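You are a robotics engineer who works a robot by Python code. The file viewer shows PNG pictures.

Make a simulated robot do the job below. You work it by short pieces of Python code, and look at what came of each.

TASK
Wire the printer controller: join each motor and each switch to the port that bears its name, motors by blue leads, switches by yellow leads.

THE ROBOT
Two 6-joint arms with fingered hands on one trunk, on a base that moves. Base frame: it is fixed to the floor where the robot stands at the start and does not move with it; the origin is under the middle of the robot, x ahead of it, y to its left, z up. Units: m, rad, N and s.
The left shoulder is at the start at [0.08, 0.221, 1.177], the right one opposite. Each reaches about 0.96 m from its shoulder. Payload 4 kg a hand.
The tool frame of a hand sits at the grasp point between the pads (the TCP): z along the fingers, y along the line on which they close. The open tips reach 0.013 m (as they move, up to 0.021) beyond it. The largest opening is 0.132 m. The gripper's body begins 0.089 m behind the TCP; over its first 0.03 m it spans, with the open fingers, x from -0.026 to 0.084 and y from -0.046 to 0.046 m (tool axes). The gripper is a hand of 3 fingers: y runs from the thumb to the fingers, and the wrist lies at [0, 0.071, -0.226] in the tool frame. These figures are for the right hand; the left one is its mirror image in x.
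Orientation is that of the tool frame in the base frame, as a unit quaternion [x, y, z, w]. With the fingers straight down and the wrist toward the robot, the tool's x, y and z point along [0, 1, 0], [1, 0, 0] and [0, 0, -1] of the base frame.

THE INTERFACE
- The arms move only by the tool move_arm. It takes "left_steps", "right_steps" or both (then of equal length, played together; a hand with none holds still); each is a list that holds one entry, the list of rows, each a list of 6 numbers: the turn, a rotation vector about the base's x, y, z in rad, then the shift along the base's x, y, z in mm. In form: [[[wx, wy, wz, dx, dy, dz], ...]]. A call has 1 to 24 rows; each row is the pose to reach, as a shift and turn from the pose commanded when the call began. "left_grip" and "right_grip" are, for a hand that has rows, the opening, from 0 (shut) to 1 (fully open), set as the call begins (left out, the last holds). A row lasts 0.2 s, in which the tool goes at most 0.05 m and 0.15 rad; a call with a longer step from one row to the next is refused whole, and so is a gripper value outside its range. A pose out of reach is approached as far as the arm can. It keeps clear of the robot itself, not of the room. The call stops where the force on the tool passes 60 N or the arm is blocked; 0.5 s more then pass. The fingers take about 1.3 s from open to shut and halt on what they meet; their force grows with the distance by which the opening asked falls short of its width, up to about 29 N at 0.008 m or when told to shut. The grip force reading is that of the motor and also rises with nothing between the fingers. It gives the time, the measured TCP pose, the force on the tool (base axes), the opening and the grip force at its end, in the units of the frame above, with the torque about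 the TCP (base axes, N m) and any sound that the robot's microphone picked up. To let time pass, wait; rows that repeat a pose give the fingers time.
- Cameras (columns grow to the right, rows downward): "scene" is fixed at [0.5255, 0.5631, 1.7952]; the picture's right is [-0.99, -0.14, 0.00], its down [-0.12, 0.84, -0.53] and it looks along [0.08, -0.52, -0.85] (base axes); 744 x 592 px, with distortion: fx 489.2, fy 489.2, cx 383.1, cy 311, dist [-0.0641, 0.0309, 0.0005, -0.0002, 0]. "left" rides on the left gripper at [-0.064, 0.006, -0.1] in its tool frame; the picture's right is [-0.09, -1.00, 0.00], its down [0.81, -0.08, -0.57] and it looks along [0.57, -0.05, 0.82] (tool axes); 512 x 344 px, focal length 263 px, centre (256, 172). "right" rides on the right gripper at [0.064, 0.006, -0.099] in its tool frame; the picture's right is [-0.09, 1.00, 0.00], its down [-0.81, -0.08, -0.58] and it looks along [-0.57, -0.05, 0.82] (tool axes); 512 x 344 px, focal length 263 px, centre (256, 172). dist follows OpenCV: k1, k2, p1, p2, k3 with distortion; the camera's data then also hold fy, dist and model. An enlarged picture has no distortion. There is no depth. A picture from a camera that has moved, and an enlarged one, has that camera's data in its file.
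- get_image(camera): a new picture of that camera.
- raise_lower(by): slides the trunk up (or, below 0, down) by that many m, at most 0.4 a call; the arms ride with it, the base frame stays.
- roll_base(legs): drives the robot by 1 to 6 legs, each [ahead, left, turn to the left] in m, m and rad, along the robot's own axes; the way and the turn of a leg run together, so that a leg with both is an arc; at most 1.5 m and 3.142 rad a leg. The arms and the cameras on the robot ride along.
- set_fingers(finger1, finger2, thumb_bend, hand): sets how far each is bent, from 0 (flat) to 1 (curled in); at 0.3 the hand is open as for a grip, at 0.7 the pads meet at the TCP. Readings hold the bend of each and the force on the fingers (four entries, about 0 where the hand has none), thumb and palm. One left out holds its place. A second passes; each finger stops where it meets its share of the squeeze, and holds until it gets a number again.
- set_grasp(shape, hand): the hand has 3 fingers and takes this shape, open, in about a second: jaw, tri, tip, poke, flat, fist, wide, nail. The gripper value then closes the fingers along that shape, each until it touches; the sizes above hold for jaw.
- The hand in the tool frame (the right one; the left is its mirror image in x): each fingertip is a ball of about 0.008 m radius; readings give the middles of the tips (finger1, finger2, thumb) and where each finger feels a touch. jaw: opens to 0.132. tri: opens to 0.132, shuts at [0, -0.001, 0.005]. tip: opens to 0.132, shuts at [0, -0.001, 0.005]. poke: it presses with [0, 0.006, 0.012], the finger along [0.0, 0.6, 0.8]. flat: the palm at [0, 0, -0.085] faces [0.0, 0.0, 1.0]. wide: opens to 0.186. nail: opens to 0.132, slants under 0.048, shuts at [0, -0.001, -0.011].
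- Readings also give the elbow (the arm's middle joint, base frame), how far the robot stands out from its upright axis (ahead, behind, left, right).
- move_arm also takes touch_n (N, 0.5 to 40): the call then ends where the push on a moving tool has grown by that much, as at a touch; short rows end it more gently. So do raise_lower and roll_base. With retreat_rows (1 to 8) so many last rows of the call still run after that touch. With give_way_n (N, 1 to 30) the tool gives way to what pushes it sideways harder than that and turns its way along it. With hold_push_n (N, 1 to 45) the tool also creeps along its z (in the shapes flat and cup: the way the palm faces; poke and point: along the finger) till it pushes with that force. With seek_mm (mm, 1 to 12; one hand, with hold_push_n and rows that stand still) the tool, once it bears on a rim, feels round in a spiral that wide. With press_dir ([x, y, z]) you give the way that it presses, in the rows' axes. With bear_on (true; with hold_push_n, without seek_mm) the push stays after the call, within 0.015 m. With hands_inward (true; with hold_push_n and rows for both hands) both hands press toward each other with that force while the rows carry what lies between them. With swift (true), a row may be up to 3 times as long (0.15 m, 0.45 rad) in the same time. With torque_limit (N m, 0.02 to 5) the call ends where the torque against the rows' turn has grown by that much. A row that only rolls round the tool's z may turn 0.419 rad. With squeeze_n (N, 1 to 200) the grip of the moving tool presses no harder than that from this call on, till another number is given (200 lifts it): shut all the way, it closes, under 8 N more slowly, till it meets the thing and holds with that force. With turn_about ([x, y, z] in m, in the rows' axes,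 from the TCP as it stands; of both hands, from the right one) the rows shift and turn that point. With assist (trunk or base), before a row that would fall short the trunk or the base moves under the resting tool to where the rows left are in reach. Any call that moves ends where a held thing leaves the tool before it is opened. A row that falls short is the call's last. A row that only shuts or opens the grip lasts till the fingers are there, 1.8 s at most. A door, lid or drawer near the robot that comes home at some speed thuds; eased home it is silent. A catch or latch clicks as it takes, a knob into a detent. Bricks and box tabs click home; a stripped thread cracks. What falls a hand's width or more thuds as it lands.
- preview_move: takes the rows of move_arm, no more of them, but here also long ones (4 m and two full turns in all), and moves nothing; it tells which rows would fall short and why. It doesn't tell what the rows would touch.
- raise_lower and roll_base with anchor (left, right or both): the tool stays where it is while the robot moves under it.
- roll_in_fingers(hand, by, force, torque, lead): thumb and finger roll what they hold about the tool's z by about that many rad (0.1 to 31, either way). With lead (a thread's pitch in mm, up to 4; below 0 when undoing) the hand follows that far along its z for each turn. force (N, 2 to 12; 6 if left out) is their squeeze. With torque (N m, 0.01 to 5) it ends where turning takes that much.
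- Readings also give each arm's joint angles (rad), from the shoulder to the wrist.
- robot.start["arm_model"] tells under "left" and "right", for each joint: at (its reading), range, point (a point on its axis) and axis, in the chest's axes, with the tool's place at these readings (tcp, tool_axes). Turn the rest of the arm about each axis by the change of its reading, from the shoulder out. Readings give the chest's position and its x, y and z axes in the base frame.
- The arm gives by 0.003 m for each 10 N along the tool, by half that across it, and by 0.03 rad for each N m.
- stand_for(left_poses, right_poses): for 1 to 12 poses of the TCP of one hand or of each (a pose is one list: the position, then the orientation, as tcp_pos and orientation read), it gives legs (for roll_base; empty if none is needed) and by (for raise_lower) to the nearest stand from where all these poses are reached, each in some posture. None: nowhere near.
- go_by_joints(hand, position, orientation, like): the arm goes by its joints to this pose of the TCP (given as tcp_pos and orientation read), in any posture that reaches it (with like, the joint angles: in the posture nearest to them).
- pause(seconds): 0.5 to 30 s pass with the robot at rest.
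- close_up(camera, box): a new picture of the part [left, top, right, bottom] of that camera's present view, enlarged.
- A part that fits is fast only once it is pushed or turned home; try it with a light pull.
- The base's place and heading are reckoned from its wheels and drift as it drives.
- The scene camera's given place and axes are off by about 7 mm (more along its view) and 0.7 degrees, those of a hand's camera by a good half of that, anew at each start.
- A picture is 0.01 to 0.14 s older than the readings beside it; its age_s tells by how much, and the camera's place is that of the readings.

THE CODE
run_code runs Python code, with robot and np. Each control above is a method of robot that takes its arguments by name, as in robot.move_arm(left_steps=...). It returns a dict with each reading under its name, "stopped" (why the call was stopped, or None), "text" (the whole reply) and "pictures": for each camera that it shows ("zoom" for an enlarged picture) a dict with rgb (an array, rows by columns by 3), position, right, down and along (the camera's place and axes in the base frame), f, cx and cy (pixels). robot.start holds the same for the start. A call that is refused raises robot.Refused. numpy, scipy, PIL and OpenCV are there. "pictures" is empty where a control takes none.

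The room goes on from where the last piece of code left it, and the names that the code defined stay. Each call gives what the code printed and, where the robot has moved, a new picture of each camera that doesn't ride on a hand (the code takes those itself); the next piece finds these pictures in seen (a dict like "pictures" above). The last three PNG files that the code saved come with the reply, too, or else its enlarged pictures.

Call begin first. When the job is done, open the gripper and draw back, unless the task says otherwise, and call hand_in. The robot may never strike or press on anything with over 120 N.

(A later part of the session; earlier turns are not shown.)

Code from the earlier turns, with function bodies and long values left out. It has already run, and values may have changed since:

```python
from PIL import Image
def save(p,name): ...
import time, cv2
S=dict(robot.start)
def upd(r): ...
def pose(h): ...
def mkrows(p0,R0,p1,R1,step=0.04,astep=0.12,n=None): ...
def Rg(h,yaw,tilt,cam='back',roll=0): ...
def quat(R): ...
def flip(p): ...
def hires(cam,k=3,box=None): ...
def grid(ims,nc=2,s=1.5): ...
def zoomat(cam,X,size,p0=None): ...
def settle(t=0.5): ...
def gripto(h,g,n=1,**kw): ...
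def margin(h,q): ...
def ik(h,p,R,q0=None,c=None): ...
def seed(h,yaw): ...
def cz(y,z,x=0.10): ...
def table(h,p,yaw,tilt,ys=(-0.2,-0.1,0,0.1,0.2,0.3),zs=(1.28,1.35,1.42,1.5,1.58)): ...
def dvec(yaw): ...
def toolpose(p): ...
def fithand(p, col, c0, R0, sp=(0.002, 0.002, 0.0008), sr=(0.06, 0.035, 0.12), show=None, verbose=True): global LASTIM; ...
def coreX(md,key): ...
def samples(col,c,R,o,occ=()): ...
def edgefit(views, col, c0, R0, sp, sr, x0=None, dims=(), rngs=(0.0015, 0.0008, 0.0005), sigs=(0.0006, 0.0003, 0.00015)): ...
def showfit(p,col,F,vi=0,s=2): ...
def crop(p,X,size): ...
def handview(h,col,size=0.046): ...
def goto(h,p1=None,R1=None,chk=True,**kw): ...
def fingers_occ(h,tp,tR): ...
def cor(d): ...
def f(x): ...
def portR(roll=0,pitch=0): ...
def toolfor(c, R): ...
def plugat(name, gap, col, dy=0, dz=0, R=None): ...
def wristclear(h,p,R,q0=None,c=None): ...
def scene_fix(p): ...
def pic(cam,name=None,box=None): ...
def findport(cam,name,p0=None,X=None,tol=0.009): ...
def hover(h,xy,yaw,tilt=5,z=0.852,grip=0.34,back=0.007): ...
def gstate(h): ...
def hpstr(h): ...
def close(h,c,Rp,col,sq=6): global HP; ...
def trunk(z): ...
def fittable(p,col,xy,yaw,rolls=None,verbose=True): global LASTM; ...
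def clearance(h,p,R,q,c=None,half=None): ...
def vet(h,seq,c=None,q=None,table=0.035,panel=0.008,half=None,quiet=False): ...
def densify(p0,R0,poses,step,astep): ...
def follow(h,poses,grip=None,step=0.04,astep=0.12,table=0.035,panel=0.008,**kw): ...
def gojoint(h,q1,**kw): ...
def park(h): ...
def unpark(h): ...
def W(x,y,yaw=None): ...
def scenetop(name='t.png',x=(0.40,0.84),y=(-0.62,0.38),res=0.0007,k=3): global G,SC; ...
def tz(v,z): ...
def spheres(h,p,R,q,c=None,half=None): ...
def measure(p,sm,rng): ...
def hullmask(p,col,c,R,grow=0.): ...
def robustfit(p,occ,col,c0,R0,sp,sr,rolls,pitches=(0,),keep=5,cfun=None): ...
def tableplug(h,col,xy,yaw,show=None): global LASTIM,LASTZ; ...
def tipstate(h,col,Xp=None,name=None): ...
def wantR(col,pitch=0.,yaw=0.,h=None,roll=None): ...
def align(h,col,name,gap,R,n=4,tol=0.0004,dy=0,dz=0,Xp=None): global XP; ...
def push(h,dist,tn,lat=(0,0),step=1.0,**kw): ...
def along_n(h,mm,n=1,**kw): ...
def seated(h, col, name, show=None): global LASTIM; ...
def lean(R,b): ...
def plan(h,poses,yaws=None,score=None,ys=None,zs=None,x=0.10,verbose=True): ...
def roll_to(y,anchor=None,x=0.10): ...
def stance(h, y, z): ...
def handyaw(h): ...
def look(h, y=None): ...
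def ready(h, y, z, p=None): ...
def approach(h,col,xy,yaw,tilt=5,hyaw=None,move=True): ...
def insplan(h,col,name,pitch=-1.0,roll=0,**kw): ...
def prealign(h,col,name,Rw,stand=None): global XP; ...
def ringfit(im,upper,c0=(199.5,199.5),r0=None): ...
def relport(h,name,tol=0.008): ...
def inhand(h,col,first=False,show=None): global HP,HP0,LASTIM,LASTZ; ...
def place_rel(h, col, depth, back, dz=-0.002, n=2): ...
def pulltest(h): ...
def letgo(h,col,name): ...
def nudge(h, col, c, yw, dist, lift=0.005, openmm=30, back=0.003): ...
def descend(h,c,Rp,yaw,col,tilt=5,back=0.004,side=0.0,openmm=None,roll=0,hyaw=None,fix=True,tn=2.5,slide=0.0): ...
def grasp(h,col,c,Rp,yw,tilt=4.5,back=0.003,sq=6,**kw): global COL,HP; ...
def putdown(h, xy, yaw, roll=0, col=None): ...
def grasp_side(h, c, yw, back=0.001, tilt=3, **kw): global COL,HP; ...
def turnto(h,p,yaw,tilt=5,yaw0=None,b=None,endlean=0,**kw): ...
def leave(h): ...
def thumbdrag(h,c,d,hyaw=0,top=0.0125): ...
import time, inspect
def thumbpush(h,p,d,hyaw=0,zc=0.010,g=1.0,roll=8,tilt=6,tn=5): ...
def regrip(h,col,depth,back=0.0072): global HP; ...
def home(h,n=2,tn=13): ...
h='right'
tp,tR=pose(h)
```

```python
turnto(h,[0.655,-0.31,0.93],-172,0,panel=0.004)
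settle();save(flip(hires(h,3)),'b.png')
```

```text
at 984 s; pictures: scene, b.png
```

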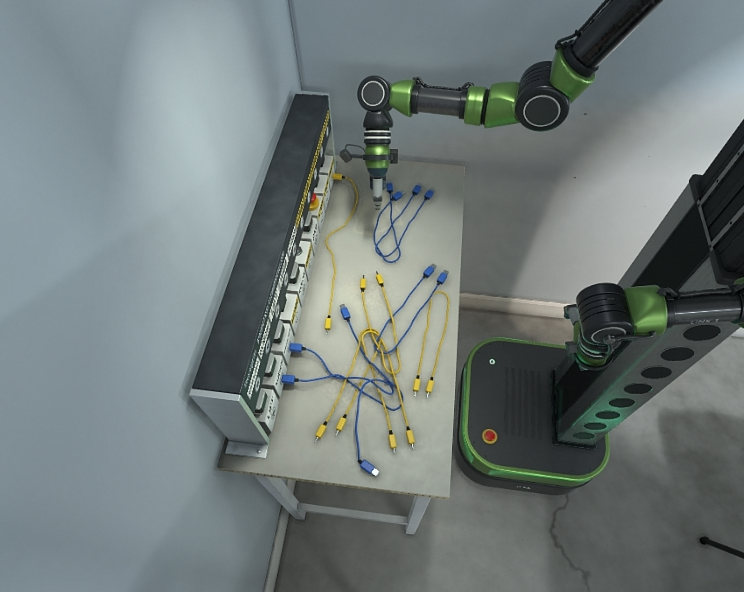

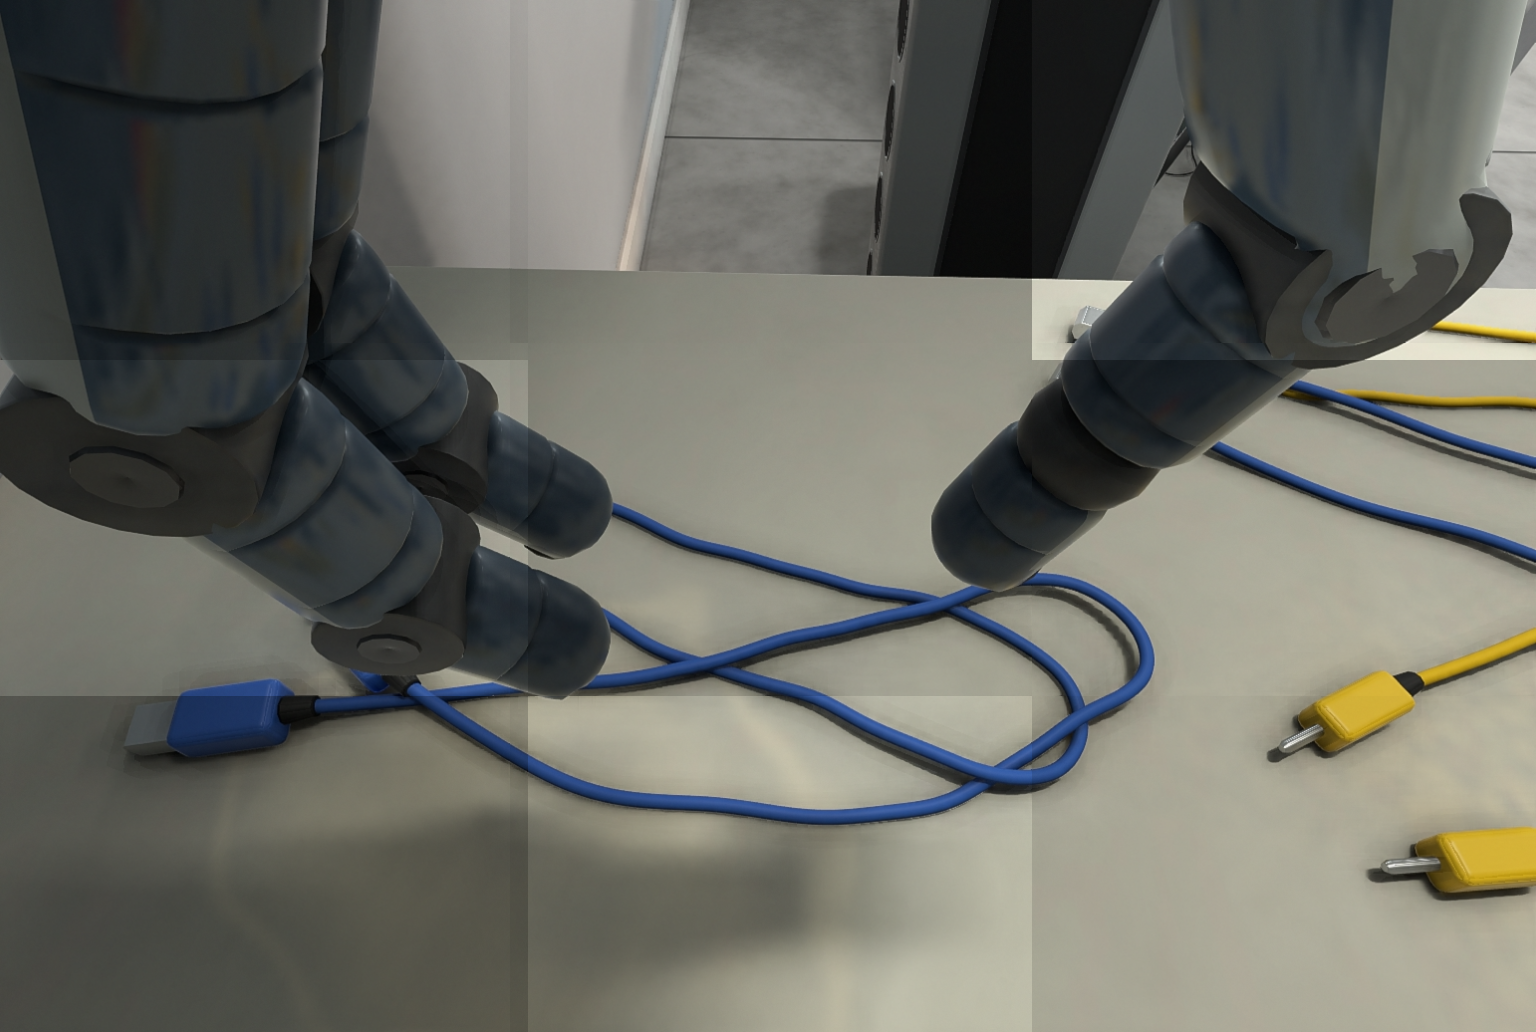

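```python
tp,tR=pose(h)
turnto(h,[0.60,-0.28,1.0],-150,5)
try:
    turnto(h,[0.60,-0.30,1.03],0,22)
except Exception as e:
    print(e)
print(handyaw(h),S[h+'_joint angles'])
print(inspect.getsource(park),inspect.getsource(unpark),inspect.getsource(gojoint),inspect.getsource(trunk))
```

```text
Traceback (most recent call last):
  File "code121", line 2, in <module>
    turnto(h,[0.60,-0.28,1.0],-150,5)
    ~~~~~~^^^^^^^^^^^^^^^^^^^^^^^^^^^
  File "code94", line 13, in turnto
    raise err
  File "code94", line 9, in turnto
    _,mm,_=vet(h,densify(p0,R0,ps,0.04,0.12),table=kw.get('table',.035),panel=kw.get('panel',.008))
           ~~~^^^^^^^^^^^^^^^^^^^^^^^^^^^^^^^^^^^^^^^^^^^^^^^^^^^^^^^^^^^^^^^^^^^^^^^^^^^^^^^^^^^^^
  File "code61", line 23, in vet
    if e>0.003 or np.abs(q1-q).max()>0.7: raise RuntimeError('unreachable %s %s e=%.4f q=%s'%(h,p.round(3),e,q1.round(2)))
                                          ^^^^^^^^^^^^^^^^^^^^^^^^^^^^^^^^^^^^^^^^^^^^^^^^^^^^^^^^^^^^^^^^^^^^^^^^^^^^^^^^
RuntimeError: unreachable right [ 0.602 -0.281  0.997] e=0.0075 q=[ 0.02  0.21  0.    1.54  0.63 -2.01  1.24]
at 984 s; pictures: none, as the robot has not moved
```

```python
try:
    turnto(h,[0.60,-0.30,0.99],0,22)
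except Exception as e:
    print(e)
print(handyaw(h),S[h+'_joint angles'])
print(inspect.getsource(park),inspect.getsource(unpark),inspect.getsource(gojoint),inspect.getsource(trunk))
```

```text
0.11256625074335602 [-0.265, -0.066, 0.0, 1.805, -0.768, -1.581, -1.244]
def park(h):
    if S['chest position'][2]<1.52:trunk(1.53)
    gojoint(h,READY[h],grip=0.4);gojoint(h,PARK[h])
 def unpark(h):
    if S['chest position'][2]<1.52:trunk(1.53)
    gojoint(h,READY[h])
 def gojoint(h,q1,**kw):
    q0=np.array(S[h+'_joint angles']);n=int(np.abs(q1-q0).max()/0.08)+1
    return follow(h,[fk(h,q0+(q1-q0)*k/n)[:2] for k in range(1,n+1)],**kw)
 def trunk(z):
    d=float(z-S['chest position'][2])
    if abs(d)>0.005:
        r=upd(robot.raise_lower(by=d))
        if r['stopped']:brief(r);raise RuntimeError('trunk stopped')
at 992 s; pictures: scene
```

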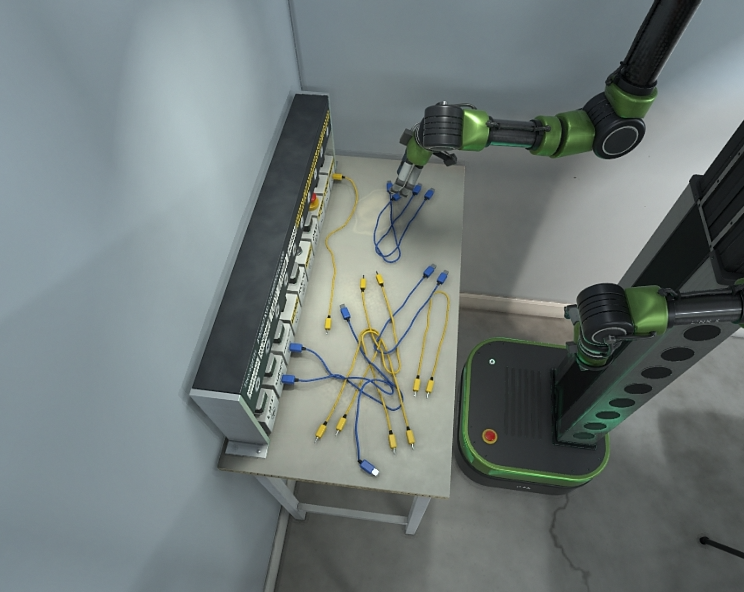

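```python
park('right');h='left'
ready(h,-0.21,1.33)
xy,yy=W(0.645,-0.455,-80);gripto(h,0.36)
turnto(h,[0.62,-0.15,1.12],-50,8)
trunk(1.36)
print(pose(h)[0])
p0,R0=pose(h)
print(robot.preview_move(left_steps=[mkrows(p0,R0,np.r_[xy,0.93],Rg(h,yy,5))+mkrows(p0,R0,np.r_[xy,0.83],Rg(h,yy,5))[-1:]])['text'])
```

```text
loc 9 ports; d [ 0.0015 -0.0051 -0.0021  0.0004 -0.0007 -0.0003 -0.0006] med res mm 0.01
[ 0.621  -0.1478  0.9231]
every row is in reach
left fingertips at the last pose, as now bent (base frame): [[0.607, -0.458, 0.823], [0.612, -0.482, 0.825], [0.674, -0.459, 0.825]]
at 1016 s; pictures: scene, 1752_zoom.png, 1753_zoom.png, 1754_zoom.png
```

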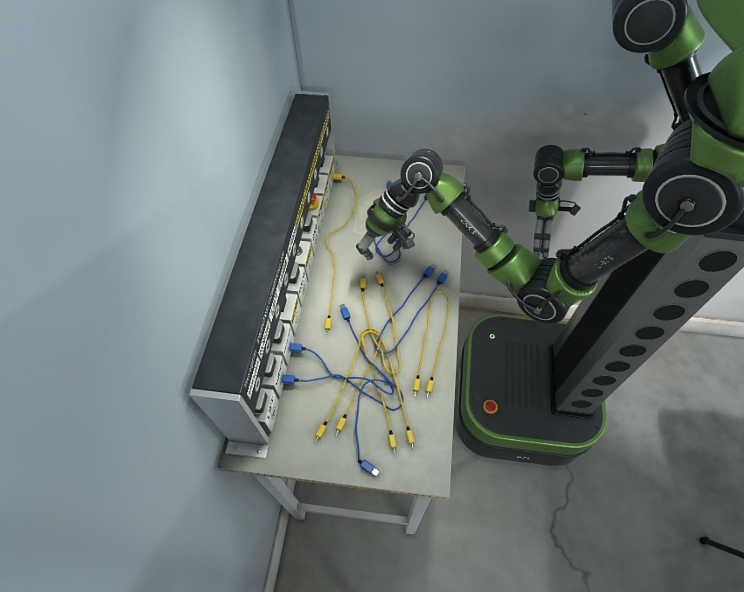

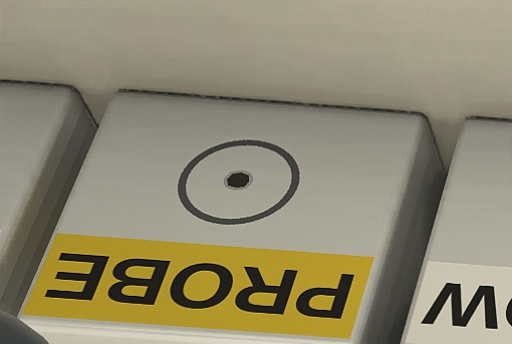

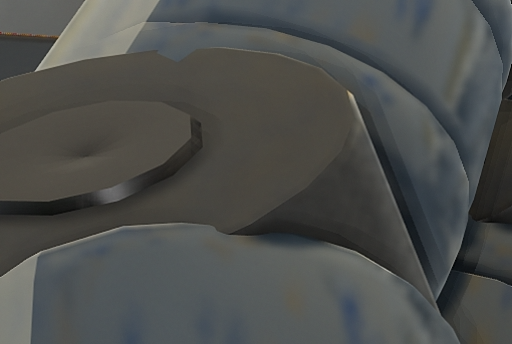

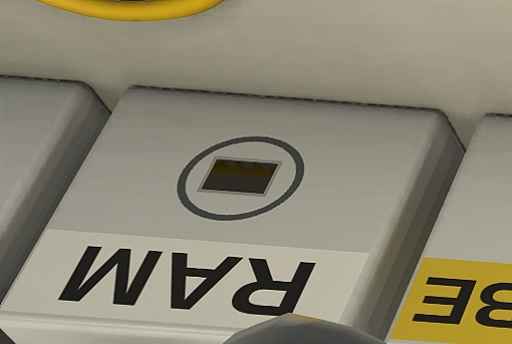

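```python
turnto(h,np.r_[xy,0.90],yy,5)
follow(h,[(np.r_[xy,0.855]-0.003*dvec(yy),Rg(h,yy,5))],table=0.02,panel=0.003);settle()
c,Rp,yw=tableplug(h,'b',xy,yy,show='a.png');save(flip(pic(h)),'b.png')
```

```text
table fit q 0.73 out 0.000 [ 0.6408 -0.462   0.8089] yaw,pitch(down),roll [-78.4   2.    0.1]
at 1021 s; pictures: scene, a.png, b.png
```

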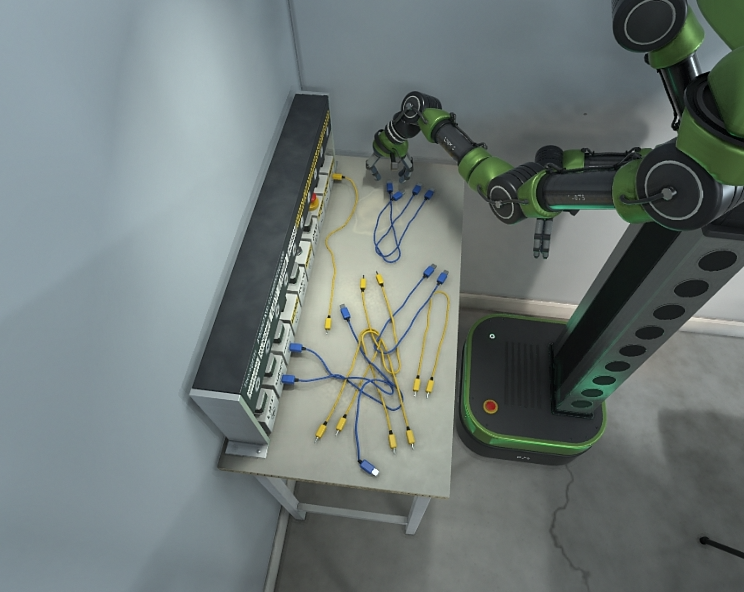

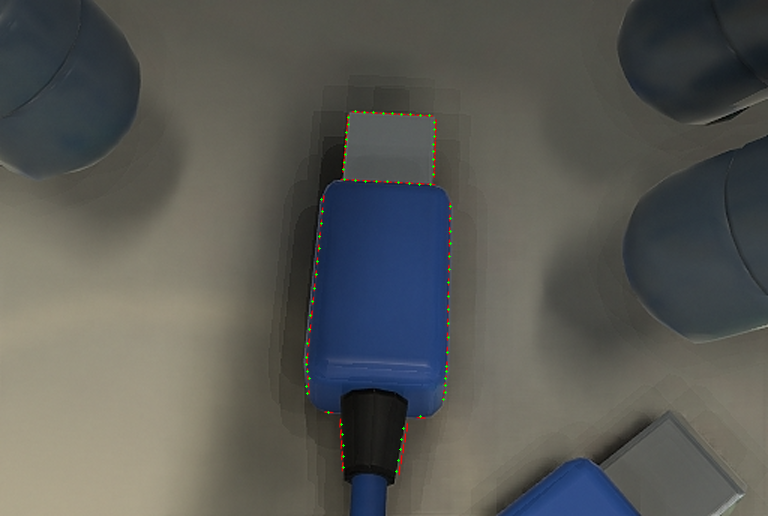

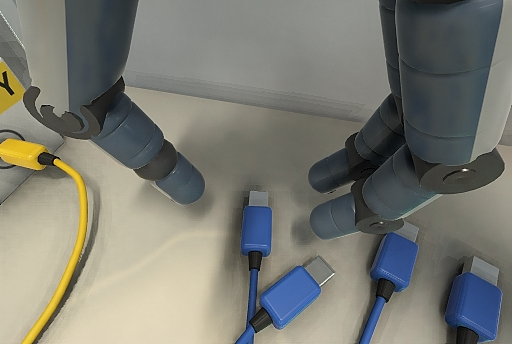

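```python
grasp(h,'b',c,Rp,yw,back=0.002,openmm=24)
save(flip(pic(h)),'b.png')
```

```text
down: err [-0.8 -0.2] z-TZ 12.0 F [-0.15, 0.52, 1.1] [0.8, 0.0, 0.0, 0.1, 0.2, 0.0] touched
t 1037.0 w 0.0145 ff [2.7, 3.0, 0.1, 0.0, 5.7, 0.1] tips [[-0.012, 0.0151, 0.0042], [0.0117, 0.0142, 0.0042], [0.0003, -0.0152, 0.0045]] touch [[-0.0123, 0.0088, 0.0043], [0.0104, 0.0071, 0.0048], [-0.0005, -0.0089, 0.0043]]
q 0.68 out 0.021 in hand: fwd,left,up [-0.4 -0.5 -6.8] yaw 0.5 pitch(down) 4.3 roll 2.6
at 1037 s; pictures: scene, a.png, b.png
```

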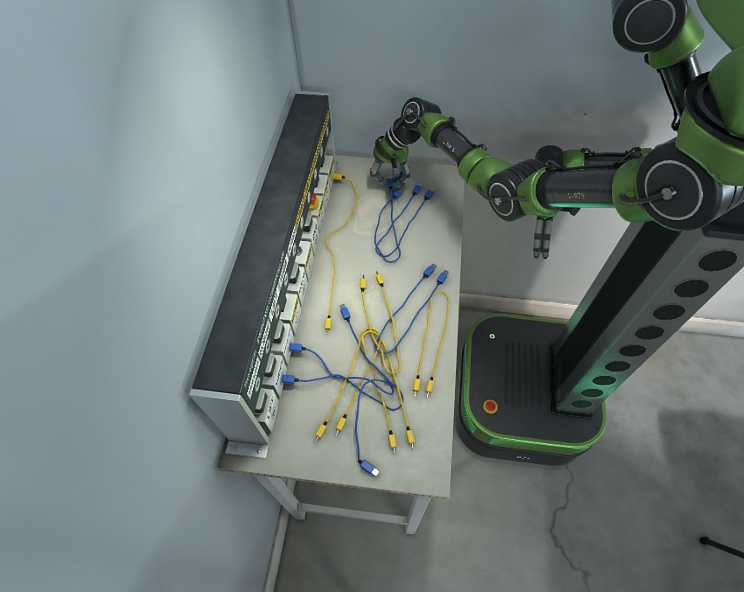

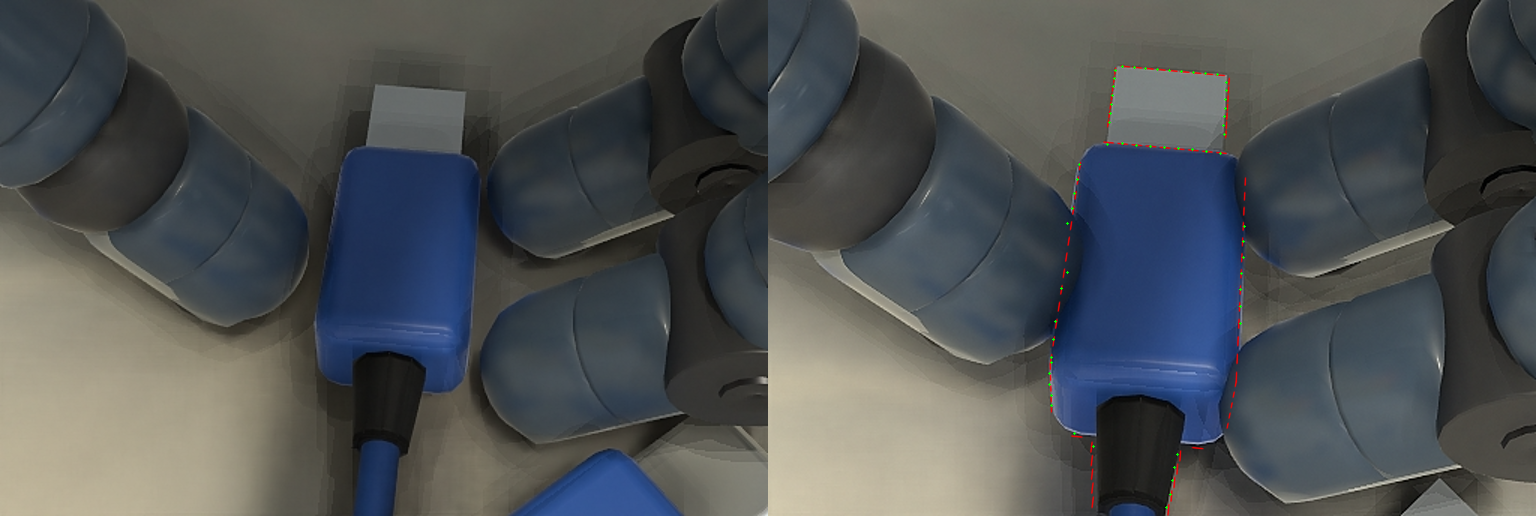

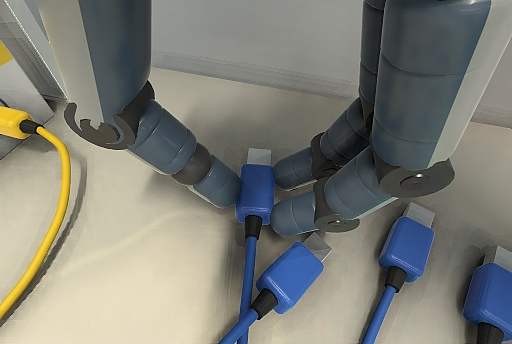

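```python
tp,tR=pose(h)
follow(h,[(tp+[-0.005,0,0.025],tR),(tp+[-0.06,0.015,0.05],tR)],step=0.008,table=0.015);settle()
a=flip(pic(h))
follow(h,[(tp+[-0.12,0.06,0.075],tR)],step=0.01,table=0.015);settle()
b=flip(pic(h));Image.fromarray(grid([a['rgb'],b['rgb']],2,1.4)).save('a.png');gstate(h)
scenetop('t.png',x=(0.42,0.80),y=(-0.55,0.0),res=0.0005)
```

```text
t 1043.2 w 0.0133 ff [2.4, 2.6, 0.1, 0.0, 5.2, 0.0] tips [[-0.012, 0.0141, 0.0047], [0.0117, 0.0142, 0.0042], [-0.0001, -0.0156, 0.0038]] touch [[-0.0116, 0.0084, 0.0045], [0.012, 0.0085, 0.0048], [-0.0002, -0.0096, 0.0038]]
at 1043 s; pictures: scene, a.png, t.png
```

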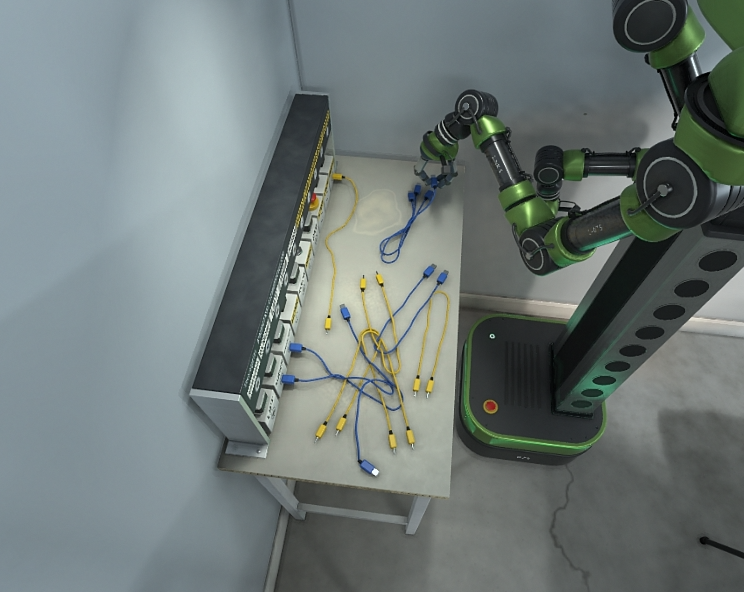

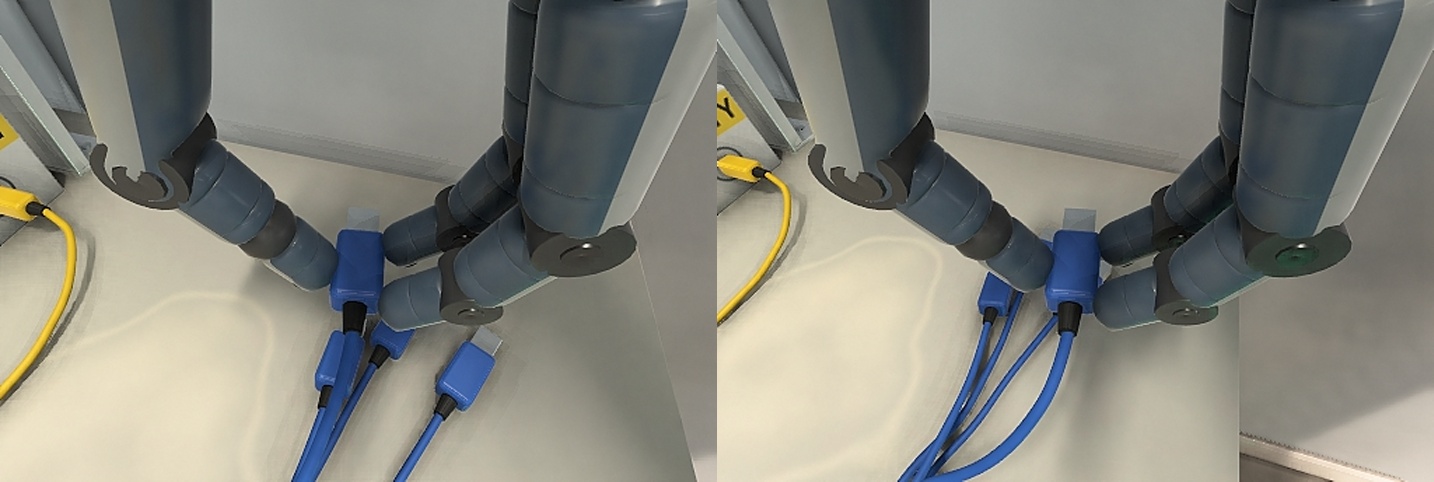

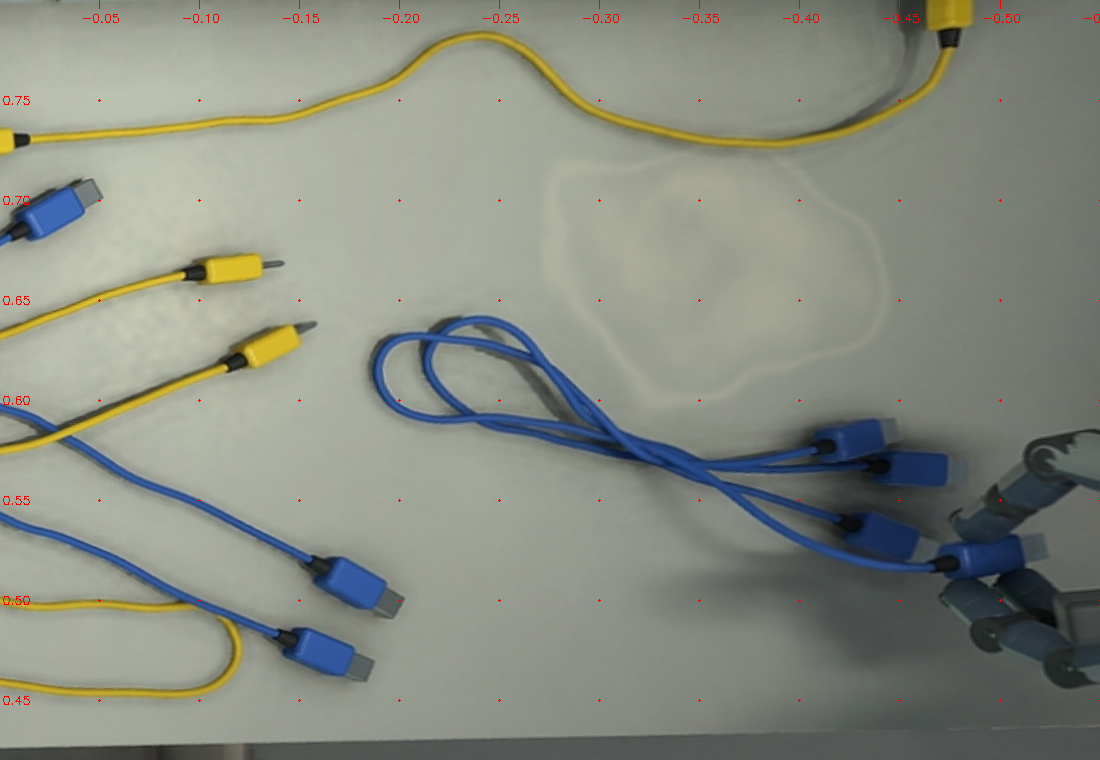

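```python
z=zoomat('scene',np.array([0.59,-0.30,0.81]),0.2)
Image.fromarray(cv2.resize(z['rgb'],None,fx=1.7,fy=1.7,interpolation=cv2.INTER_CUBIC)).save('a.png')
follow(h,[(tp+[-0.10,0.13,0.12],tR)],step=0.01,table=0.015);settle()
z=zoomat('scene',np.array([0.59,-0.30,0.83]),0.3)
Image.fromarray(cv2.resize(z['rgb'],None,fx=1.7,fy=1.7,interpolation=cv2.INTER_CUBIC)).save('b.png')
save(flip(hires(h,2)),'c.png')
```

```text
at 1047 s; pictures: scene, a.png, b.png, c.png
```

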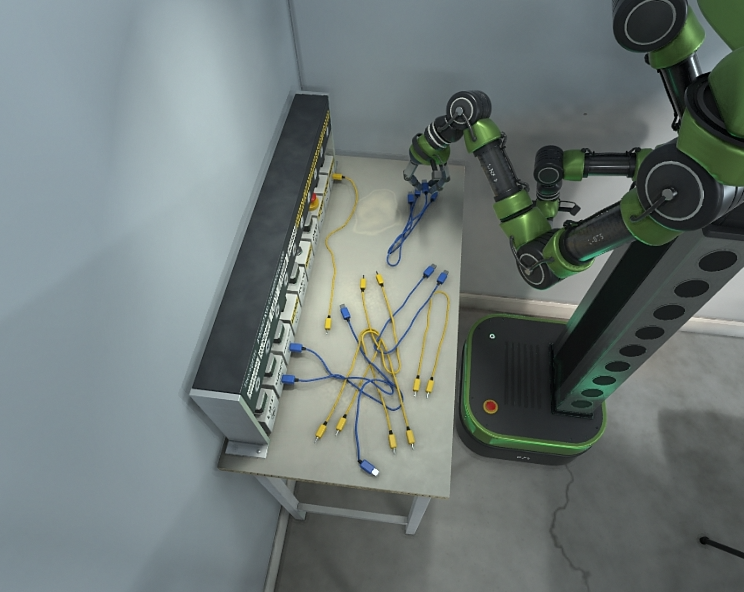

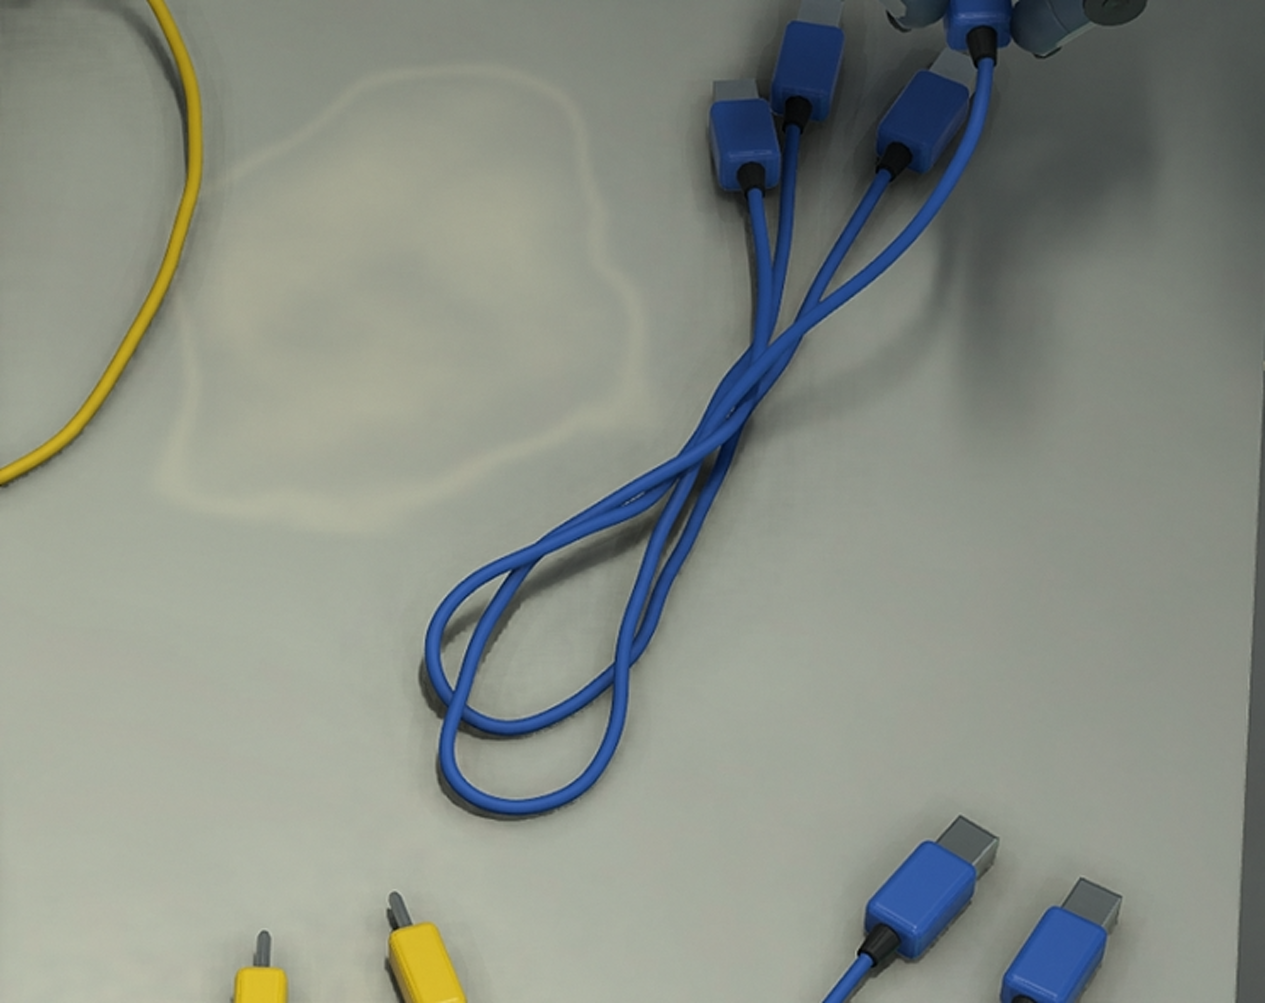

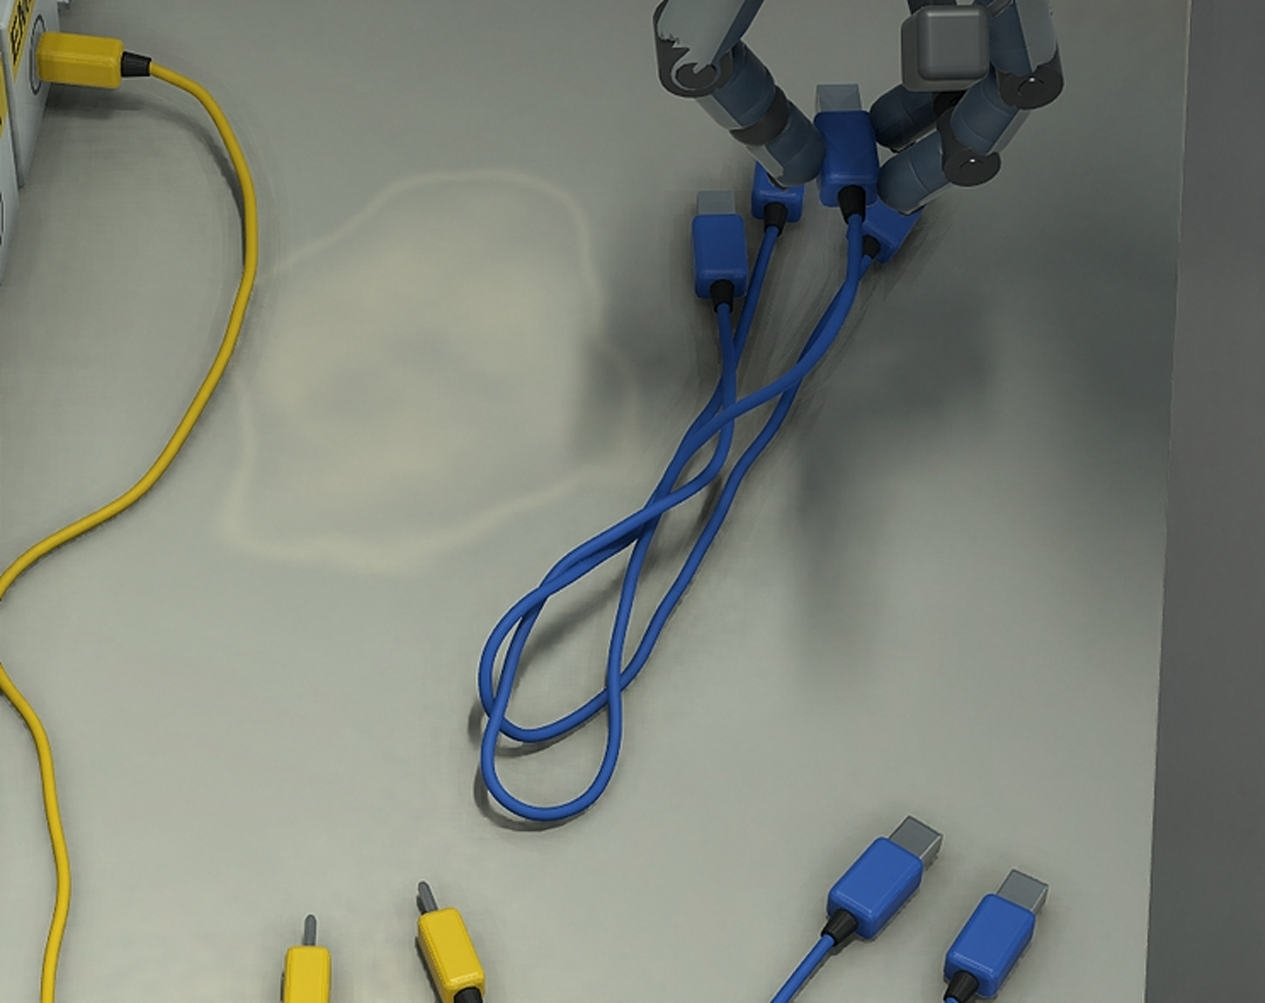

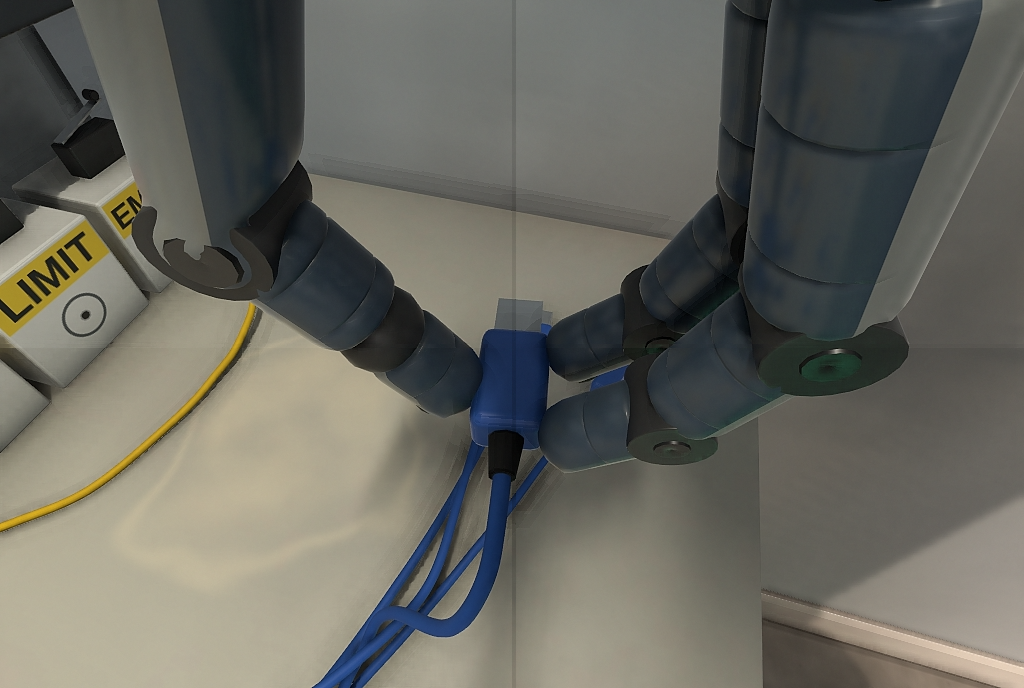

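```python
def sz(X,size,name,s=1.3):
    z=zoomat('scene',np.array(X,float),size);im=cv2.resize(z['rgb'],None,fx=s,fy=s,interpolation=cv2.INTER_CUBIC)
    if name:Image.fromarray(im).save(name)
    return im
turnto(h,[0.61,-0.30,1.02],-78,15,step=0.012,astep=0.06);settle()
a=sz([0.6,-0.30,0.88],0.42,None,1)
r=upd(robot.raise_lower(by=0.08));settle()
b=sz([0.6,-0.30,0.9],0.42,None,1);Image.fromarray(grid([a,b],2,1)).save('a.png');gstate(h)
```

```text
t 1051.4 w 0.0148 ff [3.0, 2.7, 0.1, 0.0, 5.5, 0.0] tips [[-0.0123, 0.015, 0.0049], [0.0114, 0.0152, 0.0053], [-0.0003, -0.015, 0.0027]] touch [[-0.0115, 0.0073, 0.0051], [0.0114, 0.008, 0.0045], [0.0001, -0.009, 0.0049]]
at 1051 s; pictures: scene, a.png
```

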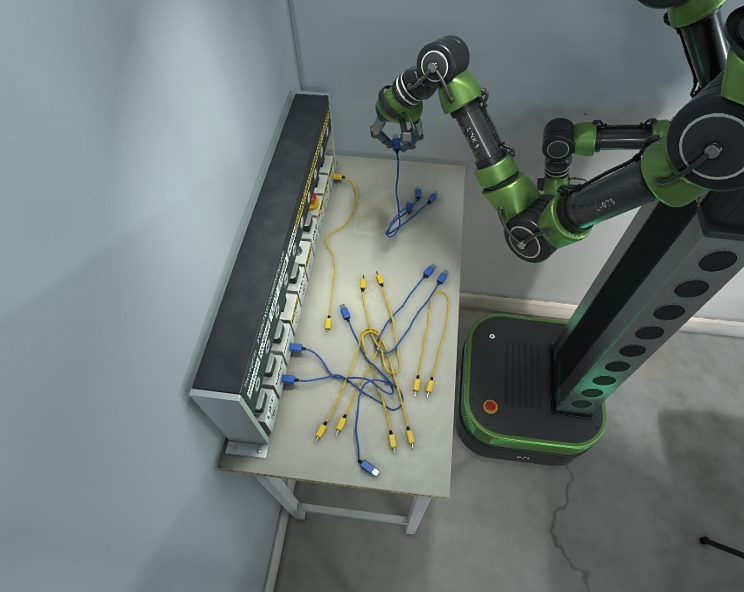

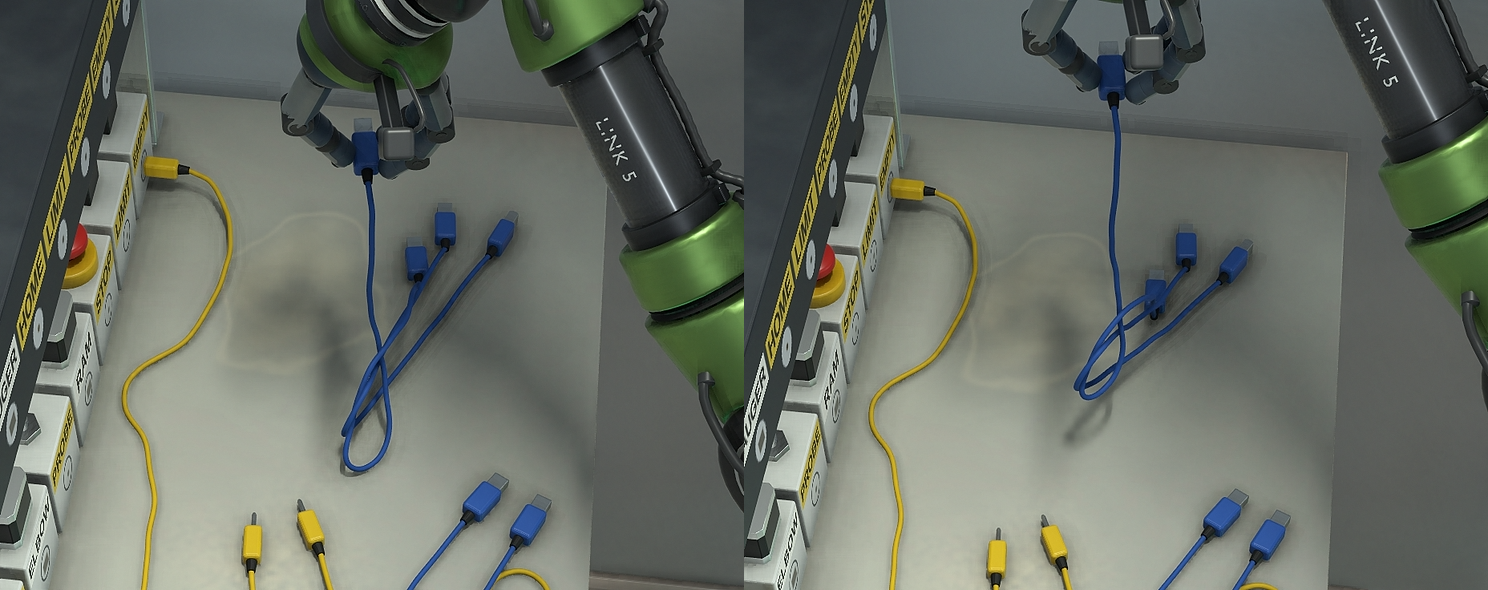

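```python
a=sz([0.6,-0.29,0.86],0.22,None,1)
r=upd(robot.raise_lower(by=0.07));settle()
b=sz([0.6,-0.29,0.89],0.26,None,1);Image.fromarray(grid([a,b],2,1)).save('a.png');gstate(h)
```

```text
t 1053.5 w 0.014 ff [2.5, 2.7, 0.0, 0.1, 5.2, 0.0] tips [[-0.0117, 0.014, 0.0049], [0.0116, 0.0138, 0.0049], [-0.0002, -0.016, 0.0037]] touch [[-0.0114, 0.0091, 0.006], [0.0117, 0.0074, 0.0056], [0.0001, -0.0092, 0.0039]]
at 1053 s; pictures: scene, a.png
```

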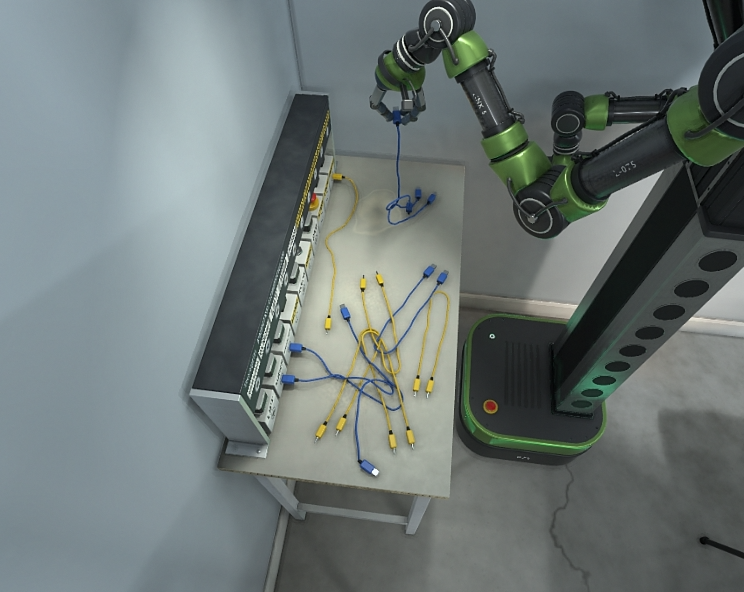

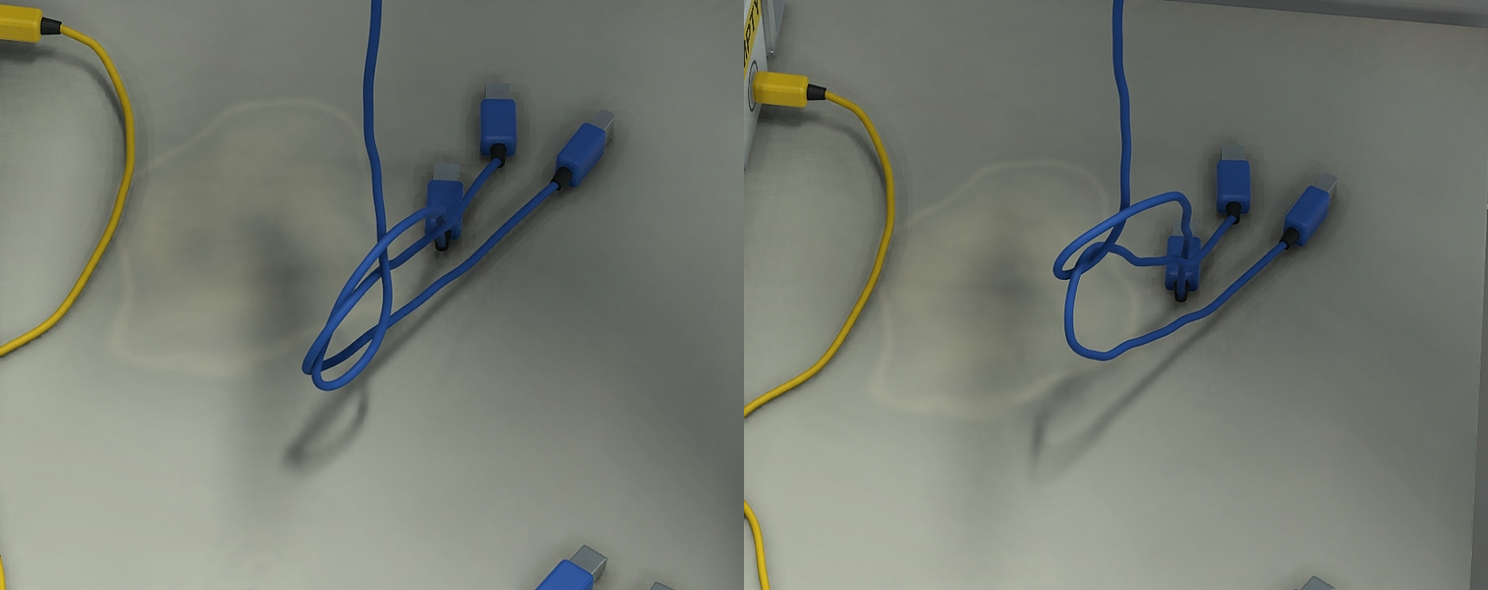

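```python
r=upd(robot.raise_lower(by=0.06));settle()
a=sz([0.6,-0.29,0.89],0.28,None,1)
tp,tR=pose(h);print(tp)
turnto(h,tp+[0.01,0.01,0.06],-78,25,step=0.01,astep=0.05);settle()
b=sz([0.6,-0.29,0.89],0.28,None,1);Image.fromarray(grid([a,b],2,1)).save('a.png');gstate(h);print(S[h+'_joint angles'])
```

```text
[ 0.6106 -0.2994  1.23  ]
t 1058.3 w 0.0125 ff [2.5, 2.9, 0.0, 0.1, 5.5, 0.0] tips [[-0.0124, 0.0155, 0.0047], [0.0117, 0.0151, 0.0063], [0.0011, -0.0148, 0.0049]] touch [[-0.0124, 0.0089, 0.0043], [0.0113, 0.0084, 0.0061], [-0.0001, -0.0077, 0.0046]]
[-0.574, 0.424, 0.0, 2.077, -0.229, -1.719, -2.325]
at 1058 s; pictures: scene, a.png
```

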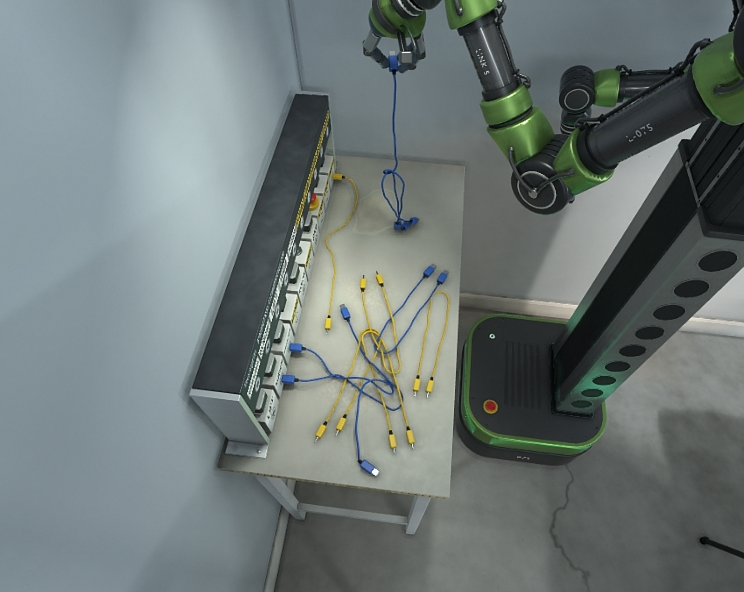

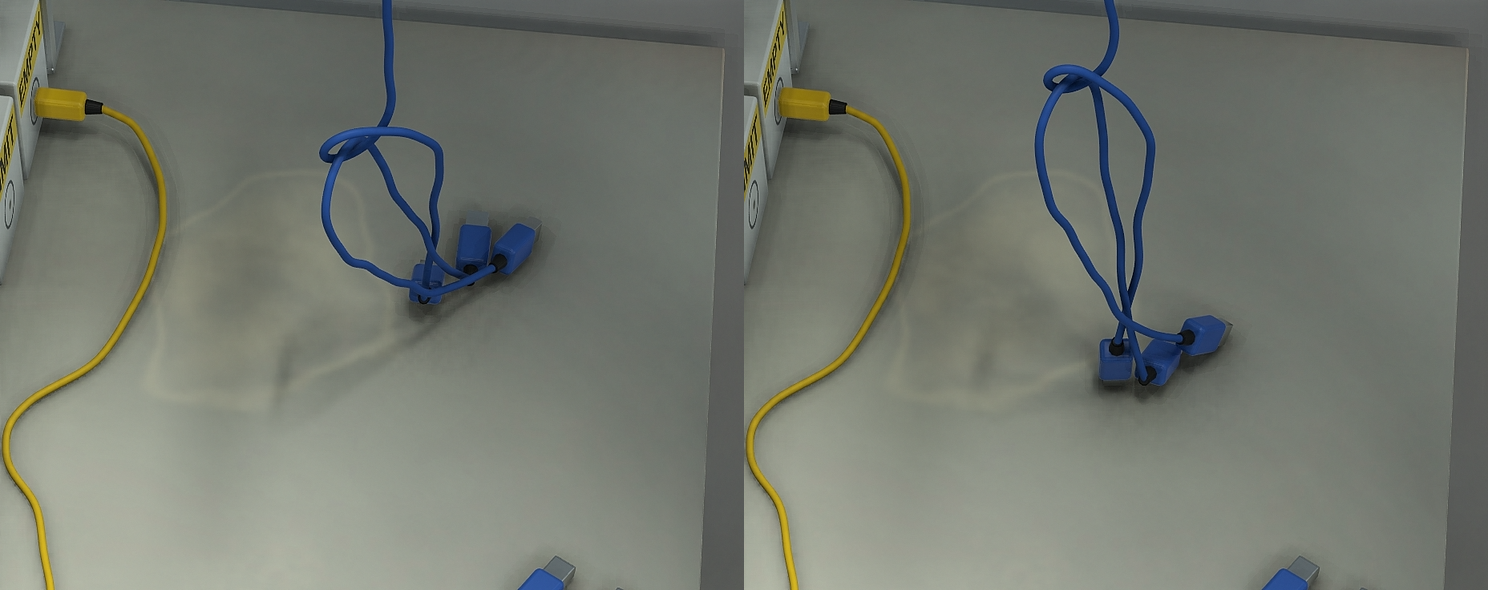

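```python
p=pic('scene')
r=robot.close_up(camera='scene',box=[368,150,422,193]);z=r['pictures']['zoom']
Image.fromarray(z['rgb']).save('a.png')
r=robot.close_up(camera='scene',box=[350,150,460,238]);z=r['pictures']['zoom']
Image.fromarray(z['rgb']).save('b.png');save(flip(hires(h,2)),'c.png')
```

```text
at 1058 s; pictures: a.png, b.png, c.png
```

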